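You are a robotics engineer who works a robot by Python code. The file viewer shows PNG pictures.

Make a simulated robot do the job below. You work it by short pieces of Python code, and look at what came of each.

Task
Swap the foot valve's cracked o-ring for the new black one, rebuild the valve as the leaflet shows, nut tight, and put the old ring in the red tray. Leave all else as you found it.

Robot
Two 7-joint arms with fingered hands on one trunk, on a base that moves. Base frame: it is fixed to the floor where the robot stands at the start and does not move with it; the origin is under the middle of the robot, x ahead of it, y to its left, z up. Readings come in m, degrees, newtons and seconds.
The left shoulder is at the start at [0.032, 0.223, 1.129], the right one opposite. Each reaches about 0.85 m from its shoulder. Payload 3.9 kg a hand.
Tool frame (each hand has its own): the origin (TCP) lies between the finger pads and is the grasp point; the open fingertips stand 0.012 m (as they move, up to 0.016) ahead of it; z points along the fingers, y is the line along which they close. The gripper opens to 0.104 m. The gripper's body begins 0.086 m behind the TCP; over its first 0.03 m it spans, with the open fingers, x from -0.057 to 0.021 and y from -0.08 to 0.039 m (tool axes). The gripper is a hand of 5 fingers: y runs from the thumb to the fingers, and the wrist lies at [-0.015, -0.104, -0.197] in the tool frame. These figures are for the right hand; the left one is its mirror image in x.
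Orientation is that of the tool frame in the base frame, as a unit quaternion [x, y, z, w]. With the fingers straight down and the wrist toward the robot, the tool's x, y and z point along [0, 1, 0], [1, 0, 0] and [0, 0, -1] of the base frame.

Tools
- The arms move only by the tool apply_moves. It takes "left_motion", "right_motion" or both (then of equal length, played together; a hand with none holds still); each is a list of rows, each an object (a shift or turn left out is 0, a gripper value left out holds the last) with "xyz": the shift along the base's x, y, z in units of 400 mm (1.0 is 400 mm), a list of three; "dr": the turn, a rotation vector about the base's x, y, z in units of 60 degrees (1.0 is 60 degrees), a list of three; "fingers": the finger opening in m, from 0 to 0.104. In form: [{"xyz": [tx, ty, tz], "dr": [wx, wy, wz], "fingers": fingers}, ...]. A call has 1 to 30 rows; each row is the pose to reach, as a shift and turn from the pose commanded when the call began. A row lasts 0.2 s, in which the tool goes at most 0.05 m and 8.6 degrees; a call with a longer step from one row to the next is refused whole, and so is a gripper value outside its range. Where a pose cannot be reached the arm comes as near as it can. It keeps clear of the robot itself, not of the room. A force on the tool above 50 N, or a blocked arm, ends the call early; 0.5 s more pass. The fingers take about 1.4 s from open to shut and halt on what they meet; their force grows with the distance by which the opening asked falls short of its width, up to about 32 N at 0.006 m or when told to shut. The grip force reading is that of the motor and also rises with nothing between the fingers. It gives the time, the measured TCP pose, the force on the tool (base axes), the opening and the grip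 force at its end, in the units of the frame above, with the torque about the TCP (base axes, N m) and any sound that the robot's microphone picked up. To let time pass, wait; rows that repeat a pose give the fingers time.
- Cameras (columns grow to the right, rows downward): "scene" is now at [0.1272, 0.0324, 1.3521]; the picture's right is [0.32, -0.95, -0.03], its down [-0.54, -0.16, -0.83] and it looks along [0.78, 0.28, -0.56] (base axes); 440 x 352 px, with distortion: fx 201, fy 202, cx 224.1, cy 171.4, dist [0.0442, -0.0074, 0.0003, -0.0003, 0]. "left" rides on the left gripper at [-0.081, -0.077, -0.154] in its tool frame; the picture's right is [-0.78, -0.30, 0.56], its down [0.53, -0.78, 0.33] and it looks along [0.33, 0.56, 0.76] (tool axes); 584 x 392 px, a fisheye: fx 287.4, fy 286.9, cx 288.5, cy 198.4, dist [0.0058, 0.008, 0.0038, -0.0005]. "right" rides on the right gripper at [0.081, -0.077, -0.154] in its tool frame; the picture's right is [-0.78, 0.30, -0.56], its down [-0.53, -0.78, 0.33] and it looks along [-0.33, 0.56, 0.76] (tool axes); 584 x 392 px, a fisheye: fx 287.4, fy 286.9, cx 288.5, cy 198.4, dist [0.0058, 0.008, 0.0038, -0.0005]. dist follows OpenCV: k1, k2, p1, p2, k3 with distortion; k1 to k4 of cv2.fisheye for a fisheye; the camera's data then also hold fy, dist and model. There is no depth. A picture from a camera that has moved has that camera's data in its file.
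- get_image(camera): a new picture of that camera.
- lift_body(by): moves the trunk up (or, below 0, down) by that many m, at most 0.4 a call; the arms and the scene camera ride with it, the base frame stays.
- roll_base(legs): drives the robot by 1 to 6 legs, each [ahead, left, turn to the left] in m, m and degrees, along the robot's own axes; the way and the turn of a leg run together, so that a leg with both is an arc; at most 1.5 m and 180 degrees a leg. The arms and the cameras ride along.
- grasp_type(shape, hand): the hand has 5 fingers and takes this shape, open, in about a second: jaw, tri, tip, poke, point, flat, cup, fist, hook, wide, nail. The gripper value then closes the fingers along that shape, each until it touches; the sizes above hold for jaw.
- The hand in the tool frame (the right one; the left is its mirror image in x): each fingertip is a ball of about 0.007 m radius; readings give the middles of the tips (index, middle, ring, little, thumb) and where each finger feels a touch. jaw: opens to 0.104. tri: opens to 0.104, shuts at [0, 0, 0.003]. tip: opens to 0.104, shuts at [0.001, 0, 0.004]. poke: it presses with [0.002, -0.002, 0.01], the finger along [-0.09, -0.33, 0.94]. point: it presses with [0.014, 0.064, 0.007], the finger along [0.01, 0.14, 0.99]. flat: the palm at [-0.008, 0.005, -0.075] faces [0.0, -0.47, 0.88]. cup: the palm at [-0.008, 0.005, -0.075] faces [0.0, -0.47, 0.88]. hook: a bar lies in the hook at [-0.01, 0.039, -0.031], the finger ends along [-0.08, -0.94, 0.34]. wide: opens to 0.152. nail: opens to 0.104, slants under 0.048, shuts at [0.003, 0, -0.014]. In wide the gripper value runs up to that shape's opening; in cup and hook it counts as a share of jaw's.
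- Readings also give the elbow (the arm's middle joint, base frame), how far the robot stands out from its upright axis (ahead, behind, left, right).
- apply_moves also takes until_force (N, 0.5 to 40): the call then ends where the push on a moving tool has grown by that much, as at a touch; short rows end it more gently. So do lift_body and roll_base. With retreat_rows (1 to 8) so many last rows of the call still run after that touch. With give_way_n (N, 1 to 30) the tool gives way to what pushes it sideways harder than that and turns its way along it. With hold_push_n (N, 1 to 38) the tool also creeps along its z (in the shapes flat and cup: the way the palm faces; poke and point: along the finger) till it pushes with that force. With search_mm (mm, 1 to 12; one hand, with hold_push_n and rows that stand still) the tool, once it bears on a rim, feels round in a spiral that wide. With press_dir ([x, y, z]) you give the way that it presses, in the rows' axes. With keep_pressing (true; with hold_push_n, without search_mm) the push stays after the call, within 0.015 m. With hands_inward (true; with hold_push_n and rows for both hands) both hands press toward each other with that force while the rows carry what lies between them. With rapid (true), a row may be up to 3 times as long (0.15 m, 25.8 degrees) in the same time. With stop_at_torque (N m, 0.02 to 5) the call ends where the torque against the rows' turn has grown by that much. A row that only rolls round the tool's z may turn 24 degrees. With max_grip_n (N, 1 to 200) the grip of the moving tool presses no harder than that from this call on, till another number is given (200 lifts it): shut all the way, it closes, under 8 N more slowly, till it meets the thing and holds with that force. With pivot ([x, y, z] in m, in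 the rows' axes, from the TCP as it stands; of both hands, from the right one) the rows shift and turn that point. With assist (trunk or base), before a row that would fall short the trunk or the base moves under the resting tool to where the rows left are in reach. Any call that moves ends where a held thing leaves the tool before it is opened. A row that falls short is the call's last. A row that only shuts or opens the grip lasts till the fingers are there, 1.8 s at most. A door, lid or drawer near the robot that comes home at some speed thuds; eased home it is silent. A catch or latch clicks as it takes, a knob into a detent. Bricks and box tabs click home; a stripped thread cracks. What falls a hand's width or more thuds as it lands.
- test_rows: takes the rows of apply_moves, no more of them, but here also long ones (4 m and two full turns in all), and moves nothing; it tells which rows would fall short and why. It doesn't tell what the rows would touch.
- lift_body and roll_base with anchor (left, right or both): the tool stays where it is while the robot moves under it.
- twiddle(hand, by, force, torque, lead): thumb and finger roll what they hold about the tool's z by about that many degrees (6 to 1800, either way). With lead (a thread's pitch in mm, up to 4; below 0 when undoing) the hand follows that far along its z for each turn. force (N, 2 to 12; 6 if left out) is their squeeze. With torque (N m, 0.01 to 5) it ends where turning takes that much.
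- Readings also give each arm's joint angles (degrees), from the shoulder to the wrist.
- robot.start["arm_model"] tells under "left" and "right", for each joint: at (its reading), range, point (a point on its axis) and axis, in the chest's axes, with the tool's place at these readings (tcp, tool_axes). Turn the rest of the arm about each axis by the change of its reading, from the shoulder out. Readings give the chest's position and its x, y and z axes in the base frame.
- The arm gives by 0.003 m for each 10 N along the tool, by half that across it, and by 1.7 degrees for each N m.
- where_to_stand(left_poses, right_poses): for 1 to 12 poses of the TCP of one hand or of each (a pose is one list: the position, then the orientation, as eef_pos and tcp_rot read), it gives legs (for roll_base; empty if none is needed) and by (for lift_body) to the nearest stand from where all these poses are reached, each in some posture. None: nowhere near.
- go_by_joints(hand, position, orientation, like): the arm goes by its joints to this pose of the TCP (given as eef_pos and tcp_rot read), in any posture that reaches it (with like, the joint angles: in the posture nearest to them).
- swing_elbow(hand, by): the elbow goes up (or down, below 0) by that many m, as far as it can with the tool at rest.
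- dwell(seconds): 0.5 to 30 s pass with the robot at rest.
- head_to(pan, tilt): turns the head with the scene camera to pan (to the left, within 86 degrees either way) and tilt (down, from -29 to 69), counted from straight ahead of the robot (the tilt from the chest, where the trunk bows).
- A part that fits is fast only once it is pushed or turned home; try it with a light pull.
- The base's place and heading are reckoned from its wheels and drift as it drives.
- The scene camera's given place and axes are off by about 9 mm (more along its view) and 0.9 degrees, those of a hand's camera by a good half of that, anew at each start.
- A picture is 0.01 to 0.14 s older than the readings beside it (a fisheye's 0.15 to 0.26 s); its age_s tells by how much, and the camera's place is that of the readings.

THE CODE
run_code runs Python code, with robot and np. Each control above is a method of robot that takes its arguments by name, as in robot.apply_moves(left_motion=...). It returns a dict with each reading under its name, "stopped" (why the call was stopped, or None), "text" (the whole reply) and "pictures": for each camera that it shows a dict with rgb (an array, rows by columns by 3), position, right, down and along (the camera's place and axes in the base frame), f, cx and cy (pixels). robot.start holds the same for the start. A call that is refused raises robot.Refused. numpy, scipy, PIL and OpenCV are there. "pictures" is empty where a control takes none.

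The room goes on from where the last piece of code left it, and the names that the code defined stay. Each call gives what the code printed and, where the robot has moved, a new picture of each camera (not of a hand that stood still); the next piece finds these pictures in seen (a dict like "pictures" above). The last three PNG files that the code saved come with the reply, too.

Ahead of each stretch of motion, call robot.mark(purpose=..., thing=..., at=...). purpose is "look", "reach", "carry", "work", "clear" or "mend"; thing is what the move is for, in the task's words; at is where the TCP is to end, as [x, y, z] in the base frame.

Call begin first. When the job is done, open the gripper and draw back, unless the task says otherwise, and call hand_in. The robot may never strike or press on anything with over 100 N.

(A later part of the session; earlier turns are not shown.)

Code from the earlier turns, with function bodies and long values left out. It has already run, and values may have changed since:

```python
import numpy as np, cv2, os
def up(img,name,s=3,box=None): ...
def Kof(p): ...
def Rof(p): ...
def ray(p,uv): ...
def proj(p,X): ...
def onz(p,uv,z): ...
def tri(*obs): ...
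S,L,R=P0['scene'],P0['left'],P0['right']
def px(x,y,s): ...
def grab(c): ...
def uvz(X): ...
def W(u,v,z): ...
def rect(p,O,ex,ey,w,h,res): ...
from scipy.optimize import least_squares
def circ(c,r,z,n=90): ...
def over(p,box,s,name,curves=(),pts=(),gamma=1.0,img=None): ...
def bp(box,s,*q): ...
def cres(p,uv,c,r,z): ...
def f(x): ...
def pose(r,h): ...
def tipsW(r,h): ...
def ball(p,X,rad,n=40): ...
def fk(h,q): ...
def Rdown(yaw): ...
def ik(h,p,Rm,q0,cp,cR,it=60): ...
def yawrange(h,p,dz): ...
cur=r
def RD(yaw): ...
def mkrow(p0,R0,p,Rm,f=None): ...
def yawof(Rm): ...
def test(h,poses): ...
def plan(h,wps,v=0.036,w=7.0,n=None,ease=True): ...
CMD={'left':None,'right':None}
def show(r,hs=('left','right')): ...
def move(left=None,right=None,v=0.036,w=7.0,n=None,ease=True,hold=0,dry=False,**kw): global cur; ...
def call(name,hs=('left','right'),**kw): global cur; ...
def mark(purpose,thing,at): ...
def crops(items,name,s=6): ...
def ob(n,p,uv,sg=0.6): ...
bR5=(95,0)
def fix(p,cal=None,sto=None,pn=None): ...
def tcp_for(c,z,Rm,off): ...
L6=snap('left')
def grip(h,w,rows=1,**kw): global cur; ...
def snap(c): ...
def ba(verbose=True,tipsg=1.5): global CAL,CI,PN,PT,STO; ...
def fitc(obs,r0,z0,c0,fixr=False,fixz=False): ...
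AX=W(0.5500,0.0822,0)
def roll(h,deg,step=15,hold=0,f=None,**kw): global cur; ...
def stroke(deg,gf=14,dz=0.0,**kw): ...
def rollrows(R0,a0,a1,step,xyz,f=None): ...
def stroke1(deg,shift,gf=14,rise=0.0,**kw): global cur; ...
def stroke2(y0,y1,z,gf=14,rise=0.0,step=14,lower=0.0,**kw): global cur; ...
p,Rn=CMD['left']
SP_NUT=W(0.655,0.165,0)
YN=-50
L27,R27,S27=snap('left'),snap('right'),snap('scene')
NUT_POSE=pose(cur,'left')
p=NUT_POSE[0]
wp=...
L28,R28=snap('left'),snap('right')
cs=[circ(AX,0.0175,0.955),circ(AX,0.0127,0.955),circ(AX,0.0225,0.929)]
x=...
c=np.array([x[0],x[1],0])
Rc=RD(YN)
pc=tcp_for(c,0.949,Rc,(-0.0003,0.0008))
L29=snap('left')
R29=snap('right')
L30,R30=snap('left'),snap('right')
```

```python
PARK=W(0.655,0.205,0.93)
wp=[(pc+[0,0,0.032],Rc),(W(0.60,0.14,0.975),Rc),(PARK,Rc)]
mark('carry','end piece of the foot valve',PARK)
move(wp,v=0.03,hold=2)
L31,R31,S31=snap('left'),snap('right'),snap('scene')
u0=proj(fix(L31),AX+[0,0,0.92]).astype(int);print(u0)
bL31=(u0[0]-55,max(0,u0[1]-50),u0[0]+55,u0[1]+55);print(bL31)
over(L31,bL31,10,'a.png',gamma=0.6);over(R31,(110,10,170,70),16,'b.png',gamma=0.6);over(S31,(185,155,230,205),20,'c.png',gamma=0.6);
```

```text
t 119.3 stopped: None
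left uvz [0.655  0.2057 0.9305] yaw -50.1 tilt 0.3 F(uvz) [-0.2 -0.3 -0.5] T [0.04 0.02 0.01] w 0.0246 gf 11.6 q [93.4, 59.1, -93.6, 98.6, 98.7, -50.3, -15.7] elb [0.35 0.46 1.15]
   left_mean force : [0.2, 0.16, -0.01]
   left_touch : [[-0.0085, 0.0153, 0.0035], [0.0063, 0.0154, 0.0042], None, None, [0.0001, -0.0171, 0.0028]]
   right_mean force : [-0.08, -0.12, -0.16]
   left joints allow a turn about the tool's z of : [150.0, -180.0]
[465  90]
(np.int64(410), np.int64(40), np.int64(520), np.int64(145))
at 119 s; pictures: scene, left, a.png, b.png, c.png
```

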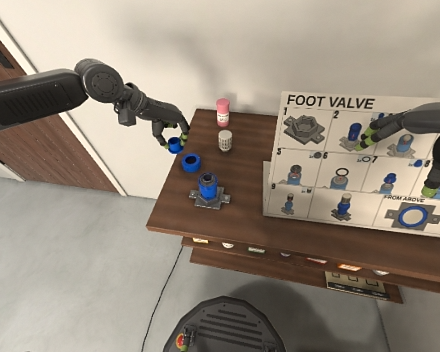

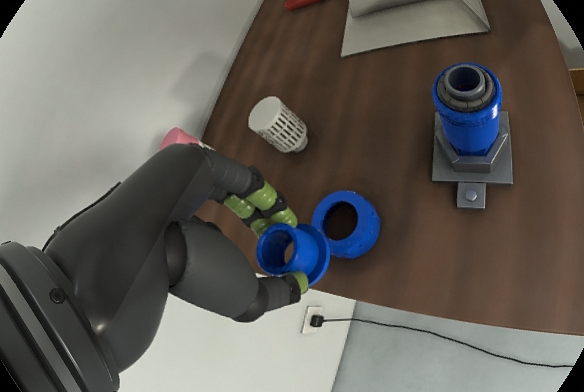

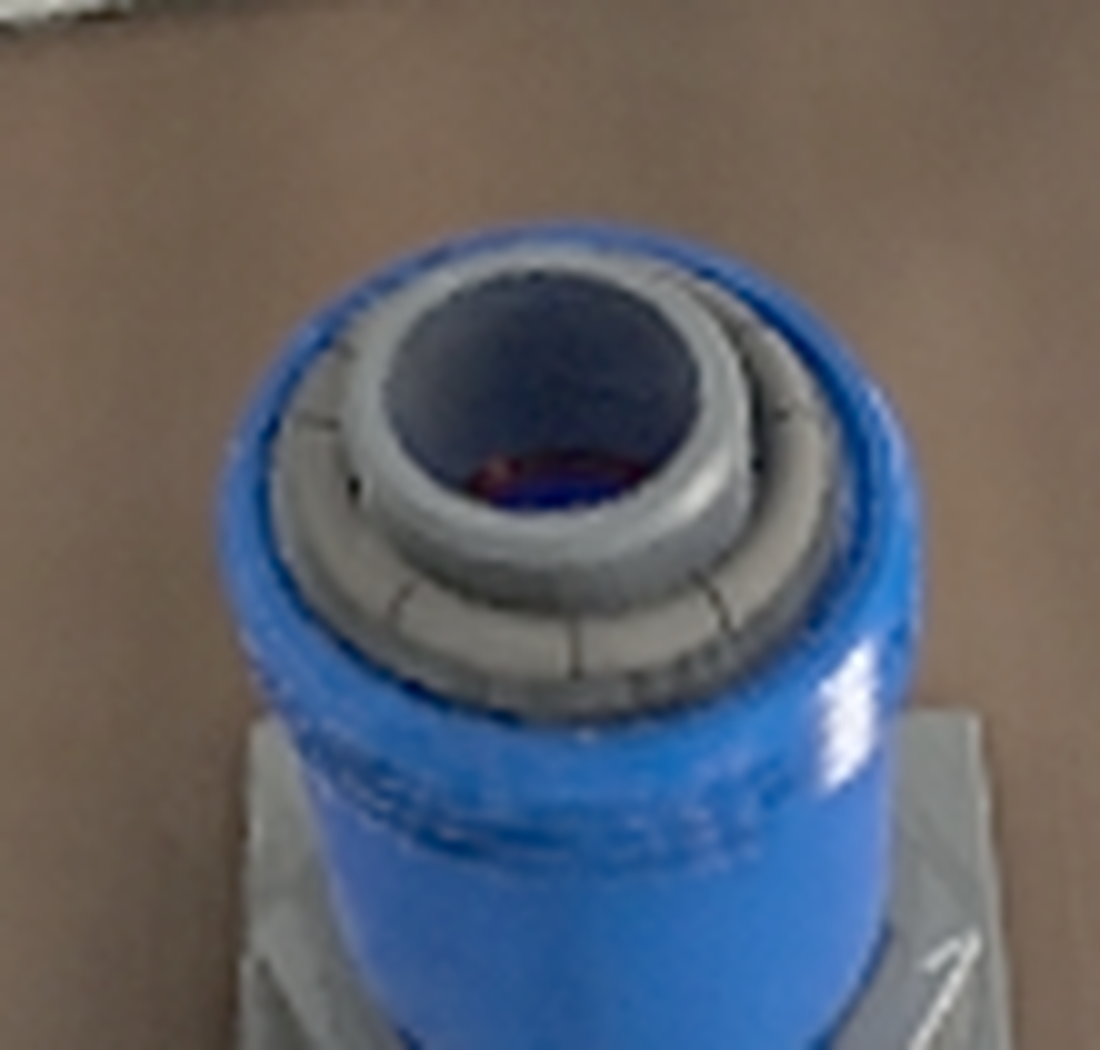

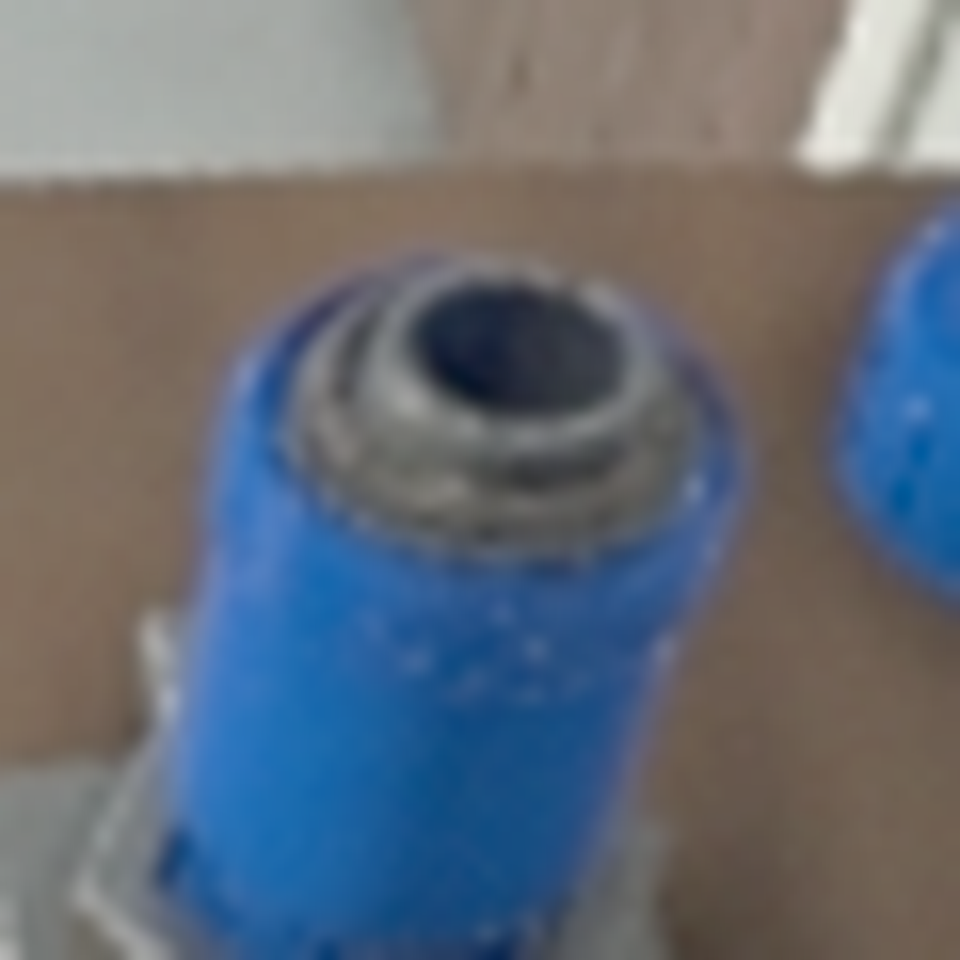

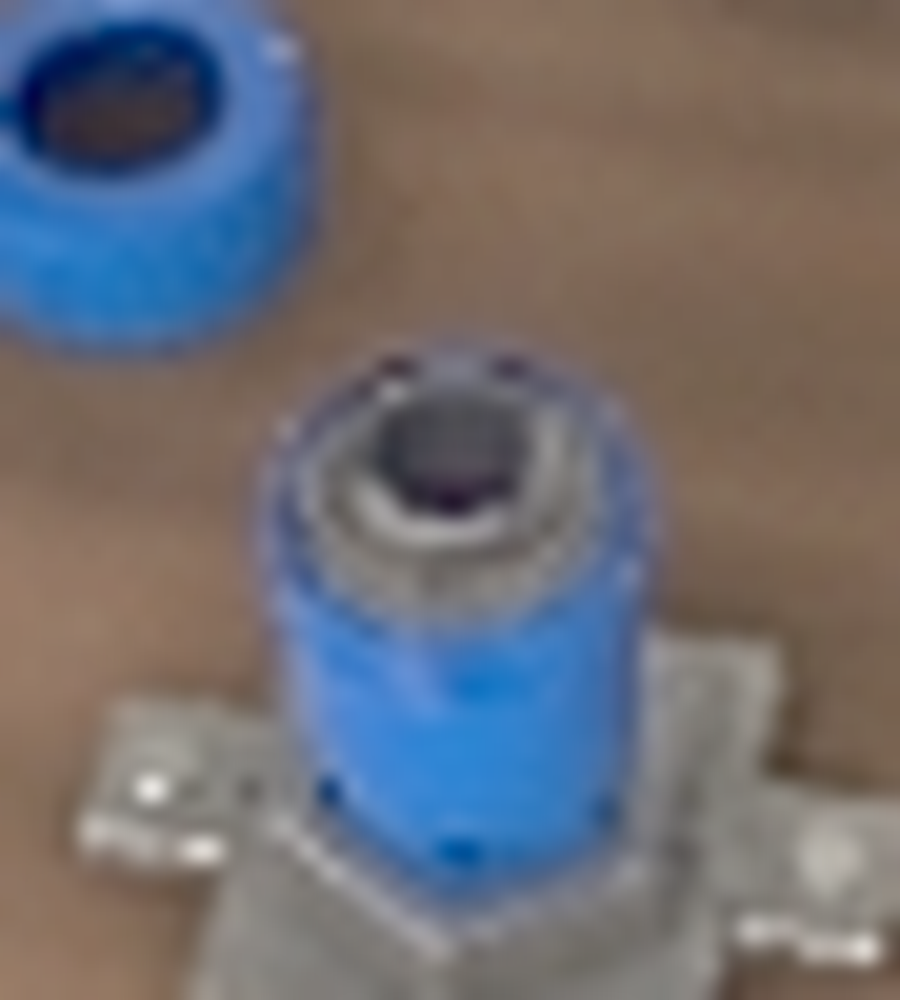

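```python
bL31=tuple(int(t) for t in bL31);bR31=(110,10,170,70)
for n,q in dict(boltL=(471,196),plFL=(512,183),plFR=(508,111)).items():print(n,proj(fix(L31),PT[n]),q)
FL,FR=fix(L31),fix(R31)
print('boss bore');xb=fitc([(FL,bp(bL31,10,(385,395),(430,310),(540,270),(650,305),(702,390),(660,475),(545,514),(430,470))),(FR,bp(bR31,16,(408,335),(450,290),(520,278),(600,310),(630,365),(570,412),(480,405)))],0.01,0.93,AX)
print('body rim outer (far side)');x=fitc([(FL,bp(bL31,10,(225,470),(290,330),(420,245),(560,222),(720,255),(850,350),(905,460))),(FR,bp(bR31,16,(230,370),(310,290),(420,252),(650,295),(730,400)))],0.023,0.92,AX)
print('body rim inner');x=fitc([(FL,bp(bL31,10,(258,480),(290,590),(400,685),(570,728),(740,680),(850,570),(870,460),(810,340),(300,370))),(FR,bp(bR31,16,(265,430),(330,510),(450,565),(580,572),(690,510)))],0.02,0.92,AX)
print('ring crest');x=fitc([(FL,bp(bL31,10,(305,430),(320,530),(400,610),(570,650),(720,600),(800,500),(795,410),(760,335),(345,350))),(FR,bp(bR31,16,(320,400),(360,460),(450,495),(560,505),(650,470),(680,410)))],0.016,0.925,AX)
print('boss outer');x=fitc([(FL,bp(bL31,10,(345,400),(385,300),(540,243),(690,295),(745,400),(700,500),(550,555),(400,500)))],0.013,xb[3],xb,False,True)
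```

```text
boltL [470.1765 196.4154] (471, 196)
plFL [511.8847 184.6741] (512, 183)
plFR [506.704  112.4835] (508, 111)
boss bore
circle uv [0.5504 0.0826] r 0.0100 z 0.9328 rms 0.0005
body rim outer (far side)
circle uv [0.5499 0.0834] r 0.0232 z 0.9247 rms 0.0005
body rim inner
circle uv [0.5497 0.0821] r 0.0207 z 0.9243 rms 0.0004
ring crest
circle uv [0.55  0.083] r 0.0168 z 0.9278 rms 0.0003
boss outer
circle uv [0.5498 0.083 ] r 0.0131 z 0.9328 rms 0.0002
at 119 s; pictures: none, as the robot has not moved
```

```python
AX=W(0.5500,0.0829,0);YR=30;Rr=RD(YR)
mark('reach','cracked o-ring',AX+[0,0,0.93])
call('grasp_type',shape='nail',hand='right',hs=('right',));print(cur['right_fingertips'])
CMD['right']=None
wp=[(W(0.525,-0.12,1.045),RD(36),0.07),(W(0.535,0.02,1.01),RD(32),0.05),(AX+[0,0,0.975],Rr,0.044),(AX+[0,0,0.955],Rr,0.044)]
move(right=wp,dry=True)
move(right=wp,v=0.035,hold=2);print(cur['right_fingertips'],cur['left_eef_pos'])
L32,R32,S32=snap('left'),snap('right'),snap('scene')
over(fix(L32),(380,0,550,140),7,'a.png',[ball(fix(L32),X,0.007) for X in tipsW(cur,'right')[[0,4]]],gamma=0.6)
over(fix(R32),(200,170,370,330),7,'b.png',[ball(fix(R32),X,0.007) for X in tipsW(cur,'right')[[0,4]]]+[circ(AX,0.0131,0.9328),circ(AX,0.0232,0.9247)],gamma=0.6);
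```

```text
t 120.2 stopped: None
right uvz [ 0.5463 -0.2563  1.0544] yaw 39.8 tilt 0.4 F(uvz) [ 0.3  1.  -0.2] T [ 0.01 -0.01  0.01] w 0.1034 gf 0.0 q [72.7, 69.3, -43.4, 126.5, -90.5, 80.3, -163.3] elb [ 0.31 -0.56  1.12]
   left_touch : [[-0.0083, 0.0152, 0.0042], [0.006, 0.0151, 0.0034], None, None, [0.0001, -0.0173, 0.0028]]
[[0.0006, 0.058, 0.0025], [-0.0089, -0.0038, -0.0453], [-0.0253, -0.0084, -0.0522], [-0.0366, -0.0088, -0.0567], [-0.0007, -0.0589, 0.0029]]
13 rows; every row is in reach
right fingertips at the last pose, as now bent (base frame): [[0.316, 0.521, 0.953], [0.313, 0.459, 1.002], [0.328, 0.451, 1.009], [0.34, 0.448, 1.013], [0.293, 0.407, 0.954]]
t 124.1 stopped: None
right uvz [0.5484 0.082  0.9558] yaw 30.2 tilt 0.4 F(uvz) [-0.3  0.2 -0.4] T [-0.01  0.01 -0.01] w 0.0436 gf 0.0 q [80.4, 8.2, -76.5, 110.4, -133.0, 91.2, -114.3] elb [ 0.5  -0.28  1.08]
   left_mean force : [-0.07, -0.05, -0.31]
   left_touch : [[-0.0079, 0.0155, 0.0042], [0.0059, 0.0151, 0.004], None, None, [-0.0018, -0.0178, 0.0033]]
   right_mean force : [-0.12, 0.07, -0.35]
   right joints allow a turn about the tool's z of : [130.0, -50.0]
[[0.0011, 0.0292, -0.0138], [-0.0086, -0.0034, -0.047], [-0.0249, -0.0071, -0.0545], [-0.0362, -0.0079, -0.0611], [0.0012, -0.0296, -0.0157]] [0.2834, 0.6265, 0.9316]
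at 124 s; pictures: scene, right, a.png, b.png
```

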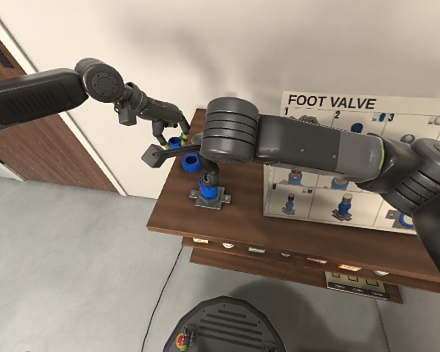

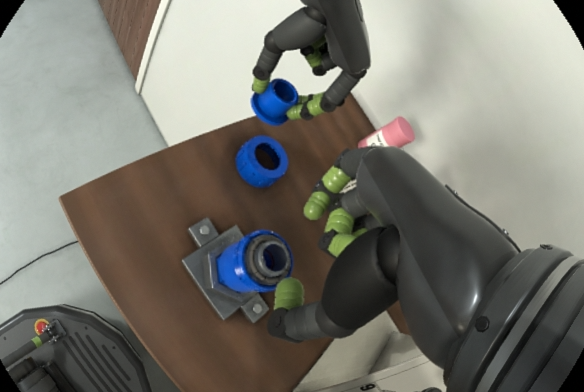

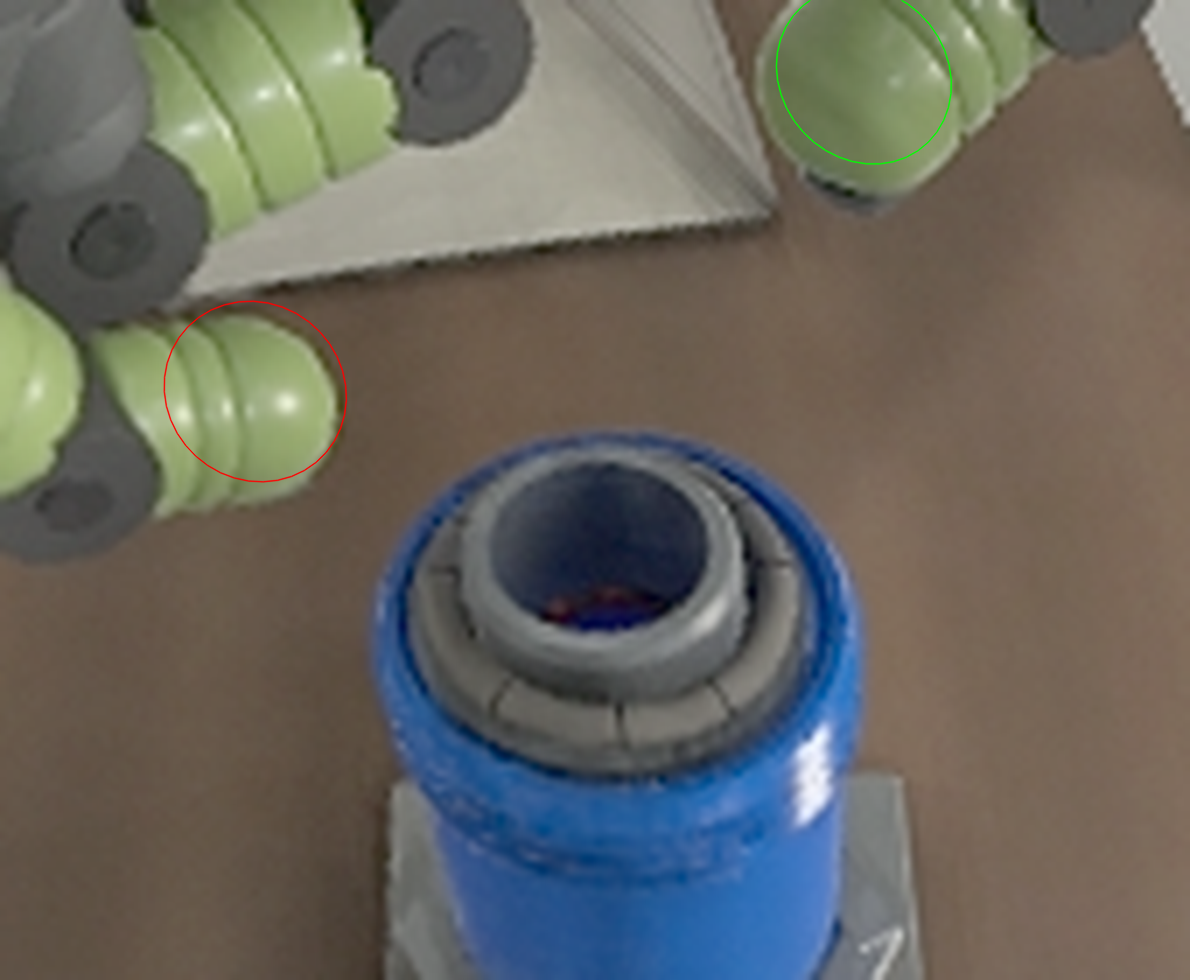

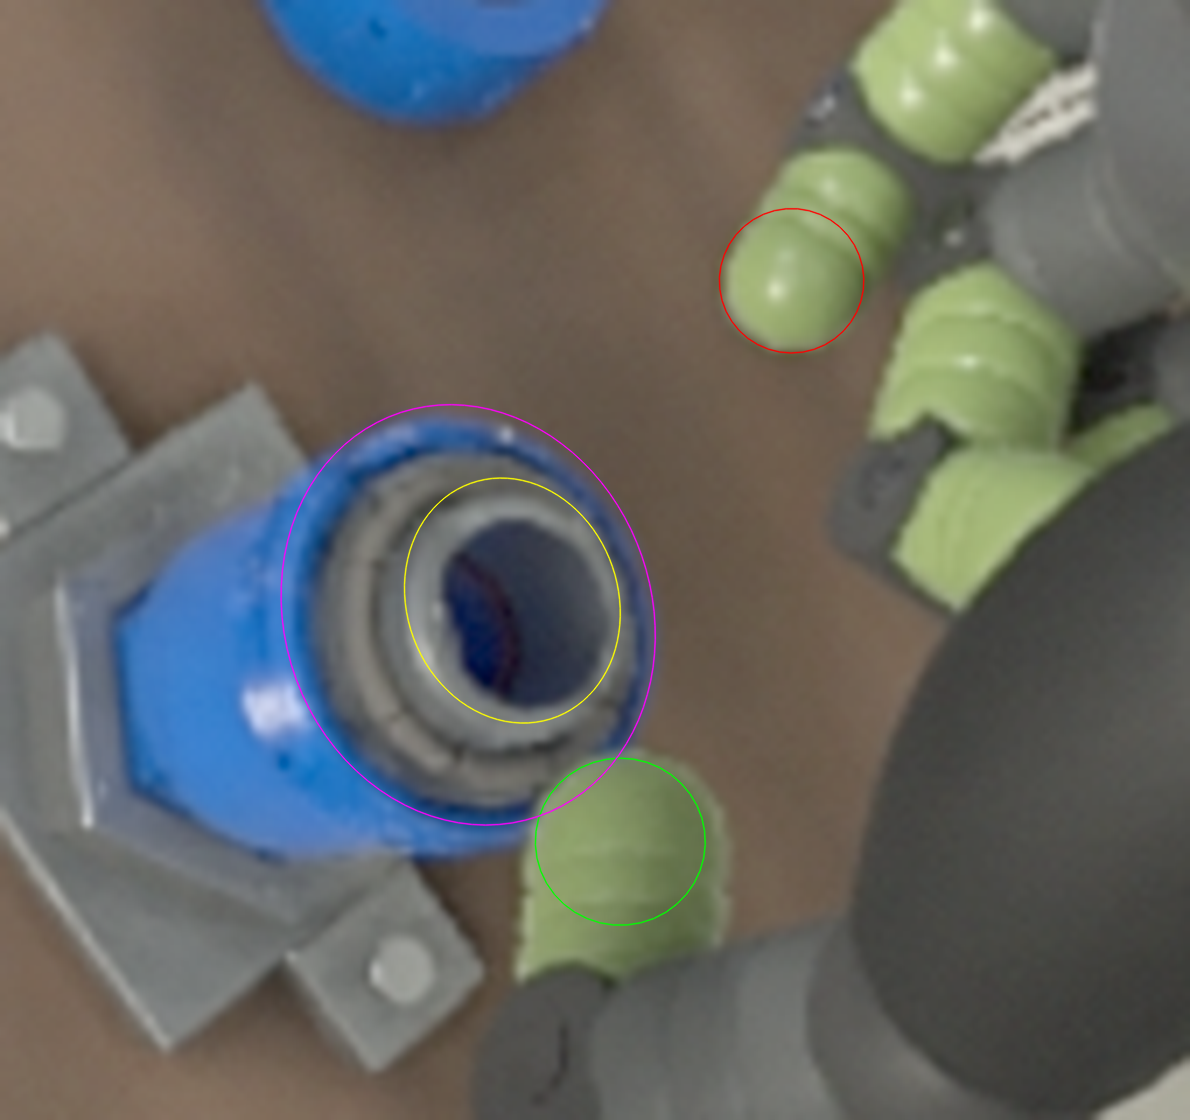

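```python
FL,FR=fix(L32),fix(R32);bA=(380,0);bB=(200,170)
boreL=bp(bA,7,(490,545),(525,485),(600,460),(680,490),(710,550),(680,607),(600,632),(520,603))
boreR=bp(bB,7,(443,580),(470,533),(520,518),(580,555),(608,630),(590,685),(540,708),(480,680),(450,630))
rimR=bp(bB,7,(305,600),(340,500),(440,450),(540,480),(620,590),(625,700),(480,808),(370,760),(322,690))
xl=fitc([(FL,boreL)],0.01,0.9328,AX,False,True);xr=fitc([(FR,boreR)],0.01,0.9328,AX,False,True);fitc([(FR,rimR)],0.02,0.9243,AX,False,True)
tw=tipsW(cur,'right')[[0,4]];tuv=bp(bA,7,(245,408),(858,92))
def shifted(p,d):q=dict(p);q['position']=p['position']+d;return q
def f(x):
    d=x[:3];c=x[3:5];z=x[5]
    return np.r_[(proj(FL,tw+d)-tuv).ravel()*0.0006,cres(FL,boreL,c,0.01,z),cres(shifted(FR,d),boreR,c,0.01,z),(z-0.9328)*0.3,d*0.1]
s=least_squares(f,[0,0,0,AX[0],AX[1],0.9328],x_scale=1e-3);print('right hand true minus read',uvz(s.x[:3]),'axis',uvz([*s.x[3:5],s.x[5]]),s.fun.std())
print('holder in right picture',[ (n,proj(FR,PT[n]).round(1),bp(bB,7,q)[0].round(1)) for n,q in dict(boltL=(33,422),boltR=(403,970),plFR=(168,1048)).items()])
over(S32,(185,140,235,210),16,'a.png',gamma=0.6);up(L32['rgb'],'b.png',2.5)
```

```text
circle uv [0.55   0.0827] r 0.0103 z 0.9328 rms 0.0001
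circle uv [0.5505 0.0809] r 0.0101 z 0.9328 rms 0.0003
circle uv [0.5489 0.0816] r 0.0199 z 0.9243 rms 0.0003
right hand true minus read [0.0004 0.0025 0.0002] axis [0.5501 0.0838 0.9341] 0.00028544144872817625
holder in right picture [('boltL', array([202.9, 228.7]), array([204.3, 229.9])), ('boltR', array([256.2, 306.9]), array([257.1, 308.1])), ('plFR', array([222.5, 318.5]), array([223.6, 319.3]))]
at 124 s; pictures: a.png, b.png
```

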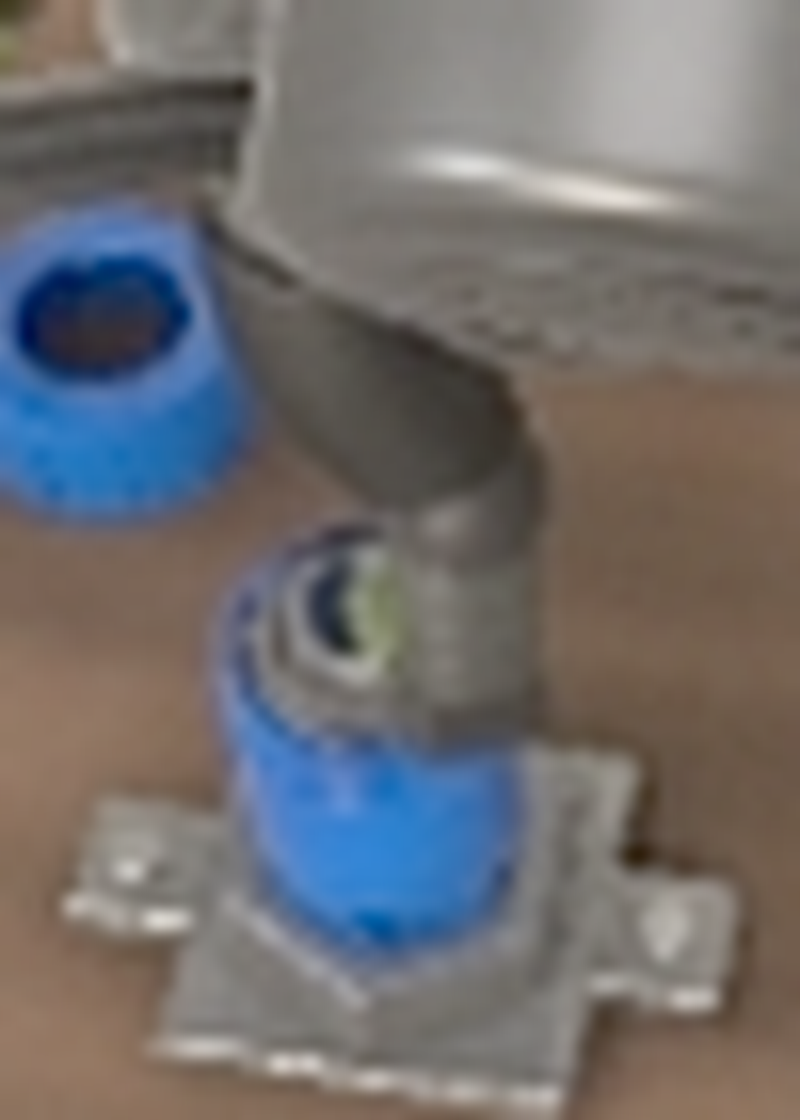

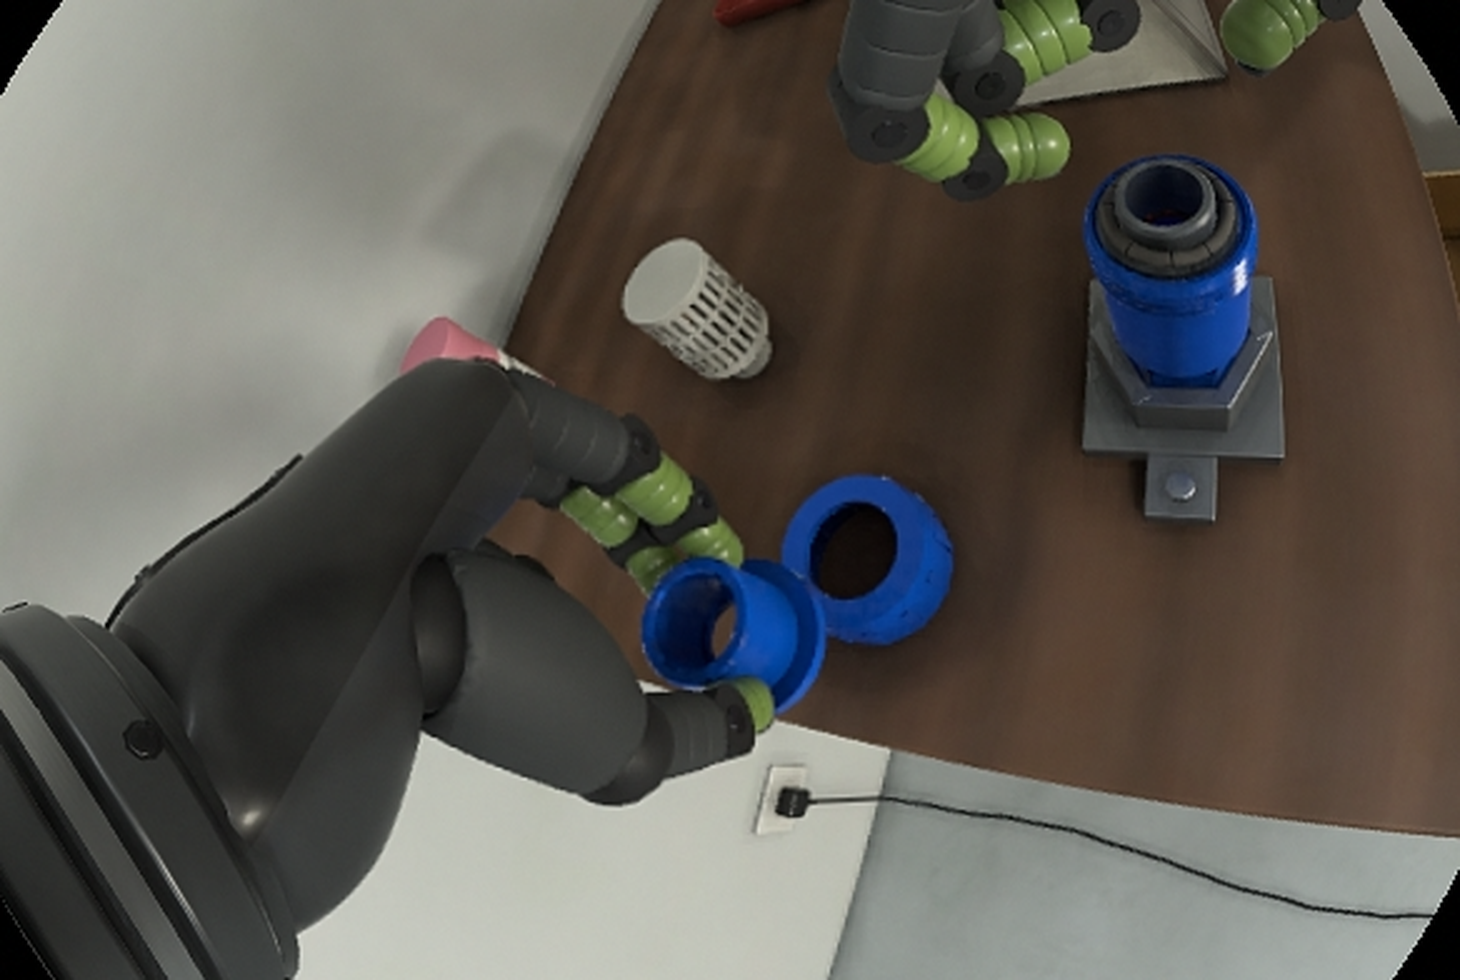

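```python
dR=s.x[:3].copy()
pr,Rm=pose(cur,'right');pr=pr+dR
def intool(p,uv,xt,pr=pr,Rm=Rm):
    d=Rm.T@ray(p,uv);o=Rm.T@(p['position']-pr);return o+d*(xt-o[0])/d[0]
for n,q,xt in(('index joint',(72,500),0.008),('index tip',(245,408),0.001),('thumb joint',(1088,-5),0.009),('thumb tip',(858,92),0.001),('thumb nail a',(808,178),0.001),('thumb nail b',(872,208),0.006),('thumb nail b',(872,208),0.001)):
    print(n,intool(FL,bp(bA,7,q)[0],xt))
over(L32,(470,0,560,50),14,'a.png',gamma=0.6);over(L32,(350,25,440,95),14,'b.png',gamma=0.6)
crops([(L6,(280,285,330,335)),(R,(240,310,290,360))],'c.png',14)
```

```text
index joint [ 0.008   0.0453 -0.021 ]
index tip [ 0.001   0.0292 -0.0143]
thumb joint [ 0.009  -0.0465 -0.0228]
thumb tip [ 0.001  -0.0293 -0.0158]
thumb nail a [ 0.001  -0.0235 -0.0097]
thumb nail b [ 0.006  -0.026  -0.0089]
thumb nail b [ 0.001  -0.0298 -0.0036]
at 124 s; pictures: a.png, b.png, c.png
```

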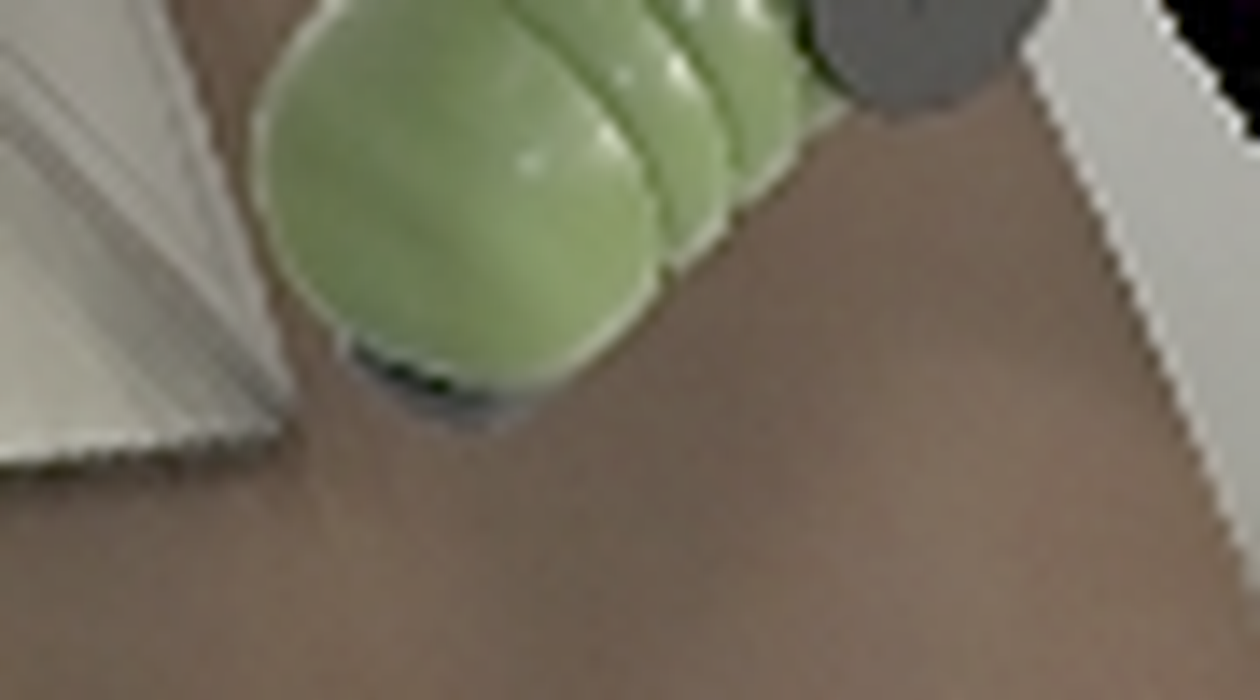

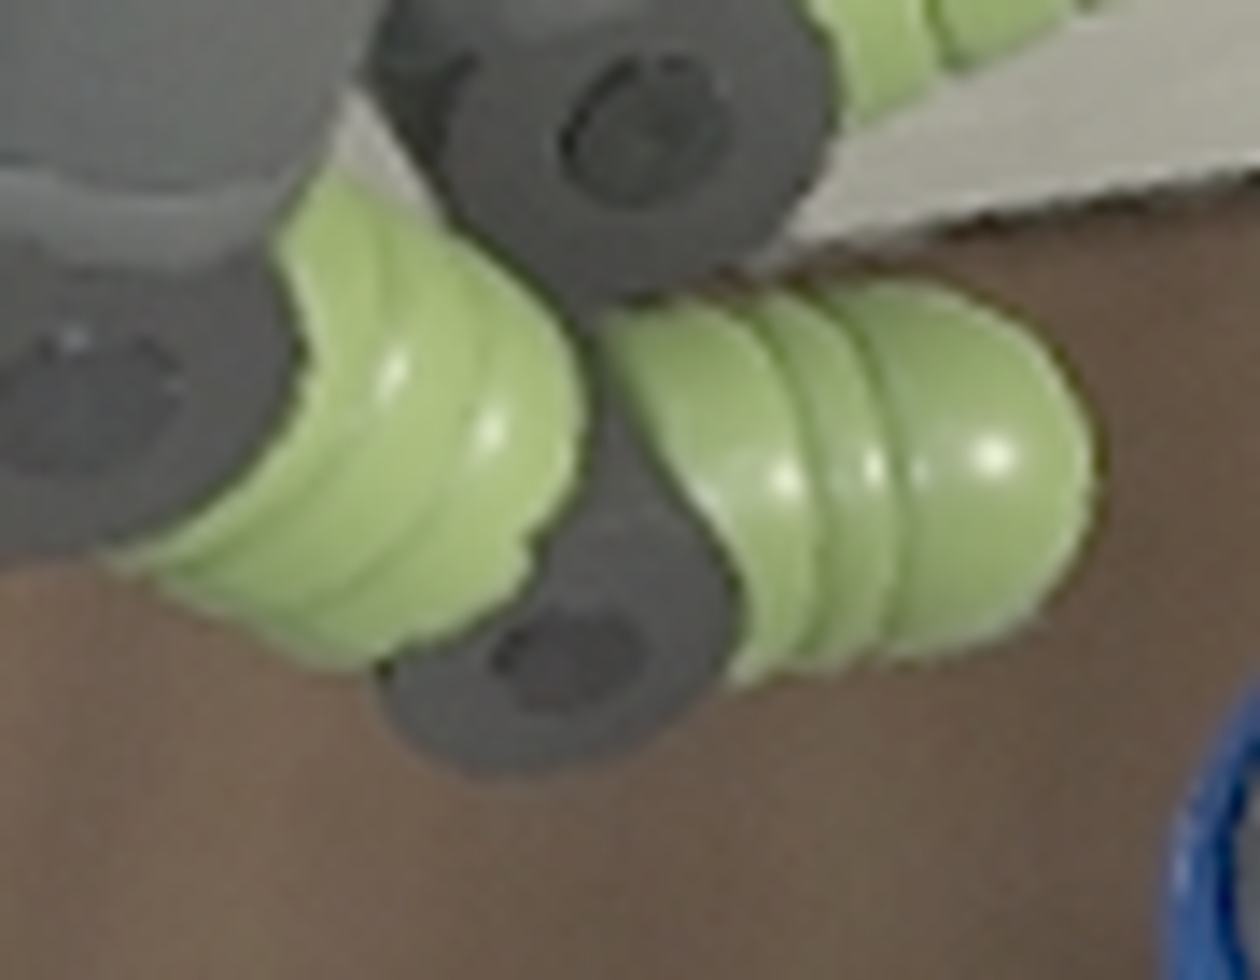

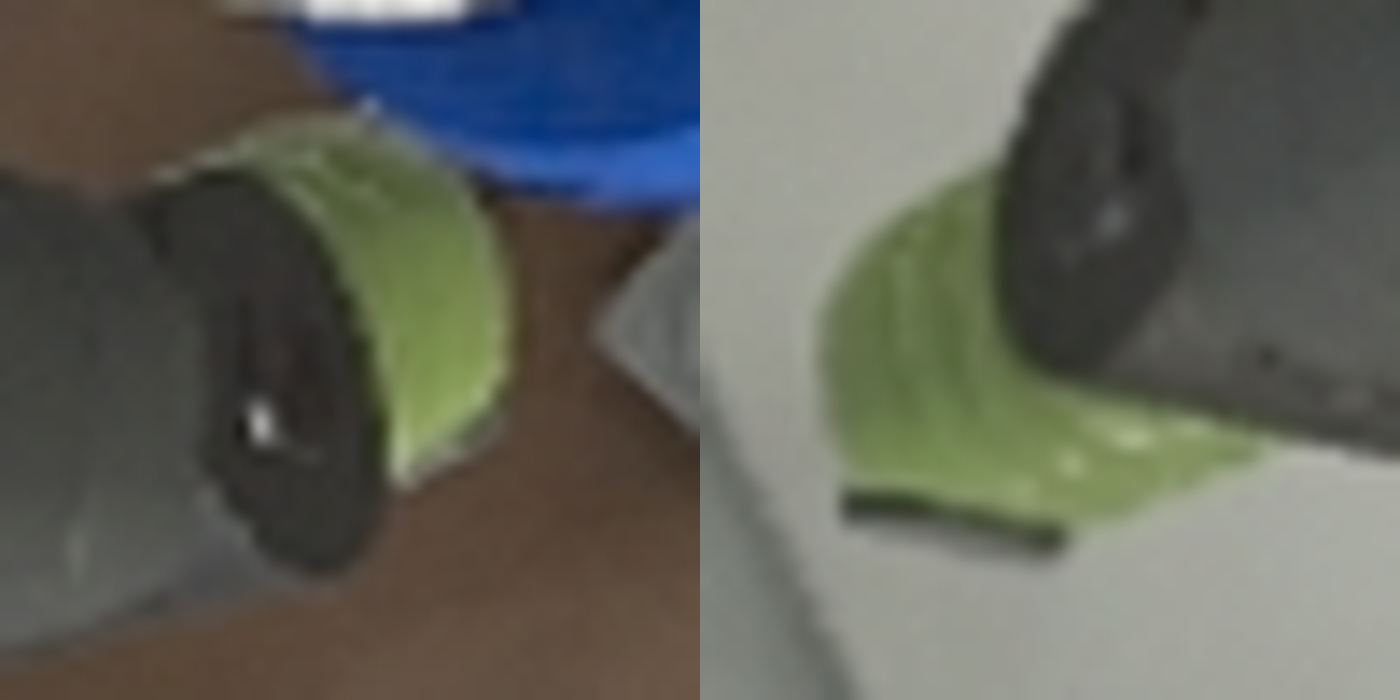

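```python
AXR=W(0.5497,0.0813,0)
call('grasp_type',shape='tip',hand='right',hs=('right',))
grip('right',0.040);print(cur['right_fingertips'])
ft=np.array(cur['right_fingertips']);mid=(ft[0]+ft[4])/2;print(mid)
CMD['right']=None
pr_=tcp_for(AXR,0.9425,Rr,mid[:2])
move(right=[(pr_,Rr)],v=0.006,hold=3)
def look_r(name='a.png'):
    global Lx,Rx
    Lx,Rx=snap('left'),snap('right');tw=tipsW(cur,'right')[[0,4]]
    over(fix(Lx),(400,20,540,130),9,'a.png',[ball(fix(Lx),X+dR,0.007) for X in tw],gamma=0.6)
    over(fix(Rx),(220,185,350,325),8,'b.png',[ball(fix(Rx),X,0.007) for X in tw]+[circ(AXR,0.0101,0.9328),circ(AXR,0.0232,0.9247)],gamma=0.6)
look_r();print(uvz(tipsW(cur,'right')[0]),uvz(tipsW(cur,'right')[4]))
```

```text
t 125.0 stopped: None
right uvz [0.5487 0.0818 0.9557] yaw 30.2 tilt 0.4 F(uvz) [-0.4  0.  -0.7] T [0.02 0.01 0.03] w 0.0983 gf 0.1 q [80.4, 8.2, -76.5, 110.4, -132.9, 91.2, -114.3] elb [ 0.5  -0.28  1.08]
   left_touch : [[-0.0072, 0.0163, 0.0038], [0.007, 0.0144, 0.0041], None, None, [-0.0011, -0.0169, 0.0024]]
t 126.6 stopped: None
right uvz [0.5487 0.0818 0.9557] yaw 30.2 tilt 0.4 F(uvz) [ 0.   0.1 -0.1] T [ 0.02 -0.04 -0.02] w 0.0413 gf 0.0 q [80.4, 8.2, -76.5, 110.4, -132.9, 91.2, -114.3] elb [ 0.5  -0.28  1.08]
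   left_mean force : [-0.11, 0.04, -0.1]
   left_touch : [[-0.0073, 0.0159, 0.0041], [0.0073, 0.0154, 0.0044], None, None, [0.0002, -0.0169, 0.0032]]
   right_mean force : [0.2, -0.09, 0.23]
   right joints allow a turn about the tool's z of : [130.0, -50.0]
[[0.0003, 0.0272, 0.0041], [-0.0086, -0.0034, -0.047], [-0.0249, -0.0071, -0.0545], [-0.0363, -0.0077, -0.0617], [-0.0004, -0.0297, 0.0025]]
[-0.0001 -0.0013  0.0033]
t 127.9 stopped: None
right uvz [0.5507 0.0807 0.9424] yaw 29.9 tilt 0.3 F(uvz) [ 1.2 -0.7  0. ] T [-0.01  0.01  0.02] w 0.0403 gf 0.0 q [79.0, 8.8, -78.0, 110.5, -135.2, 89.7, -113.5] elb [ 0.5  -0.28  1.07]
   left_mean force : [0.17, -0.1, -0.25]
   left_touch : [[-0.0063, 0.0163, 0.0043], [0.0075, 0.0144, 0.0041], None, None, [0.0, -0.0167, 0.0031]]
   right_mean force : [0.12, 0.16, 0.01]
   right joints allow a turn about the tool's z of : [130.0, -50.0]
[0.5742 0.0945 0.9385] [0.5263 0.0659 0.9391]
at 128 s; pictures: scene, right, a.png, b.png
```

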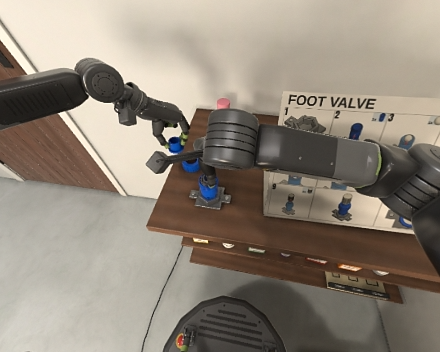

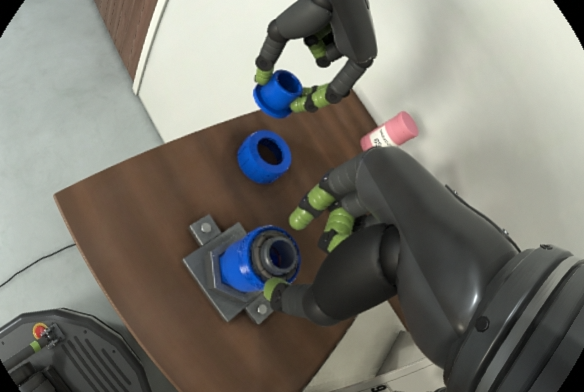

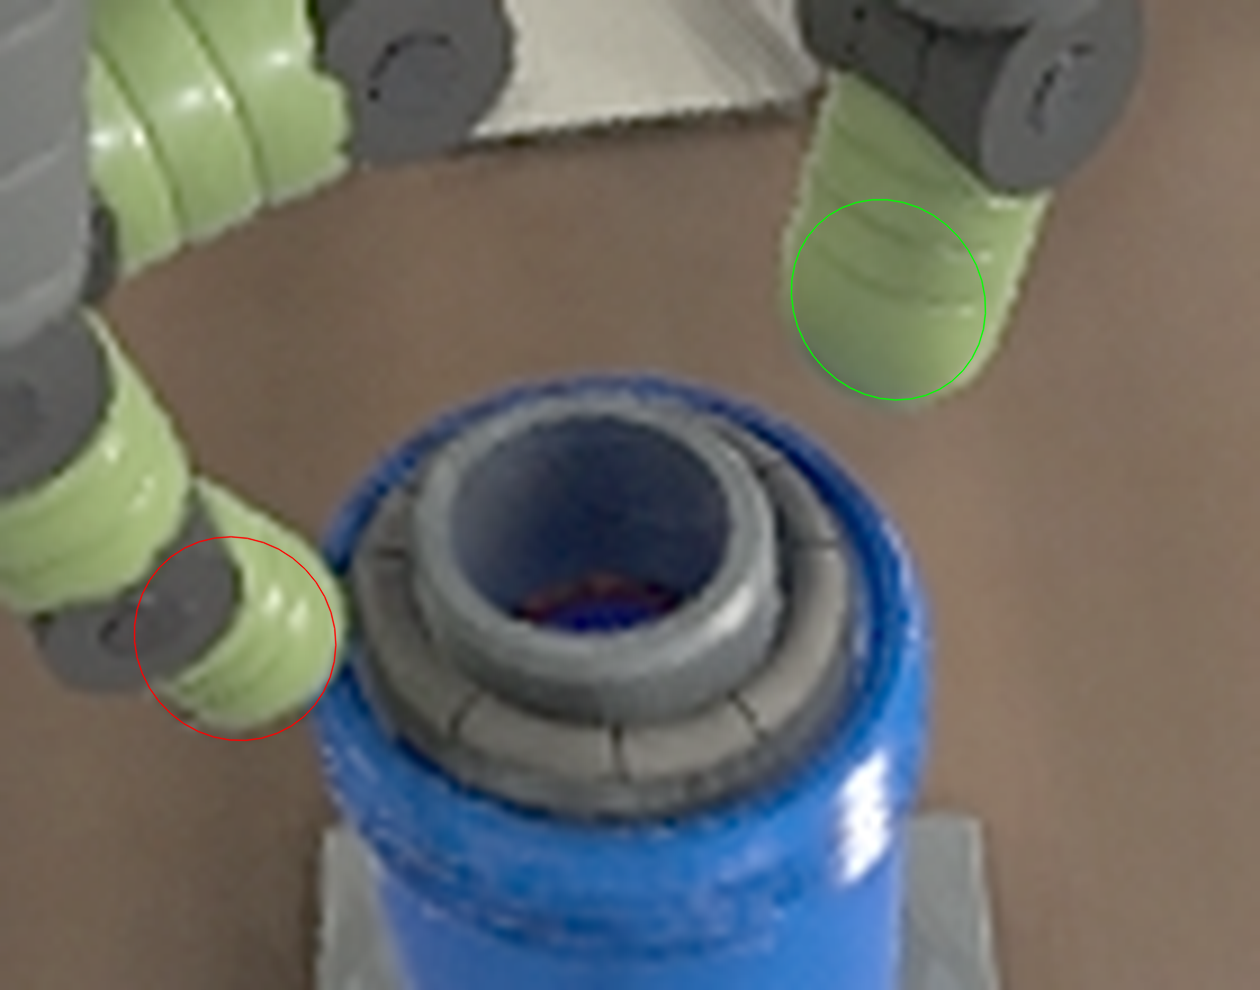

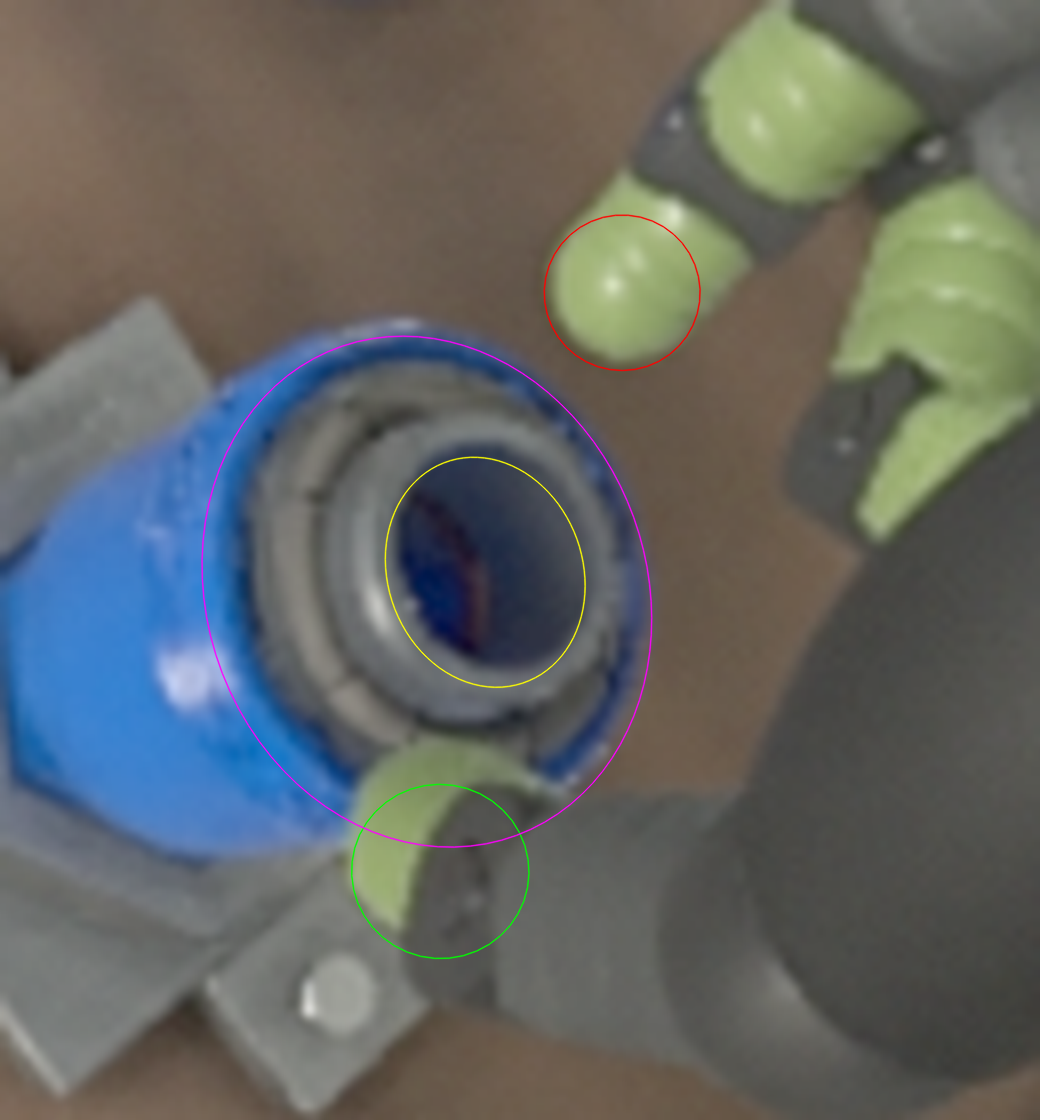

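```python
def rel_r(Lx,Rx,boreL,boreR,tuv):
    FL,FR=fix(Lx),fix(Rx);tw=tipsW(Rx['rd'],'right')[[0,4]]
    def f(x):
        d=x[:3];c=x[3:5]
        return np.r_[(proj(FL,tw+d)-tuv).ravel()*0.0006,cres(FL,boreL,c,0.0102,0.9328),cres(shifted(FR,d),boreR,c,0.0102,0.9328),d*0.05]
    s=least_squares(f,[0,0,0,AX[0],AX[1]],x_scale=1e-3);d=s.x[:3];c=np.r_[s.x[3:5],0.9328]-d
    p,Rm=pose(Rx['rd'],'right');print('offset',uvz(d),'boss top in right readings',uvz(c),'in tool',Rm.T@(c-p),'rms',s.fun.std());return c,d
c,d=rel_r(Lx,Rx,bp((400,20),9,(447,520),(490,440),(595,410),(690,450),(733,530),(690,605),(590,634),(490,597)),bp((220,185),8,(397,540),(425,470),(480,442),(555,485),(590,570),(570,640),(510,668),(440,635)),bp((400,20),9,(250,630),(890,300)))
print(cur['right_fingertips'],uvz(CMD['right'][0]))
```

```text
offset [-0.0001  0.0004 -0.0016] boss top in right readings [0.5503 0.0822 0.9344] in tool [0.0015 0.0003 0.008 ] rms 0.00036800873292682016
[[0.0003, 0.0272, 0.0041], [-0.0086, -0.0034, -0.047], [-0.0249, -0.0071, -0.0545], [-0.0363, -0.0077, -0.0617], [-0.0007, -0.0286, 0.0031]] [0.5508 0.082  0.9425]
at 128 s; pictures: none, as the robot has not moved
```

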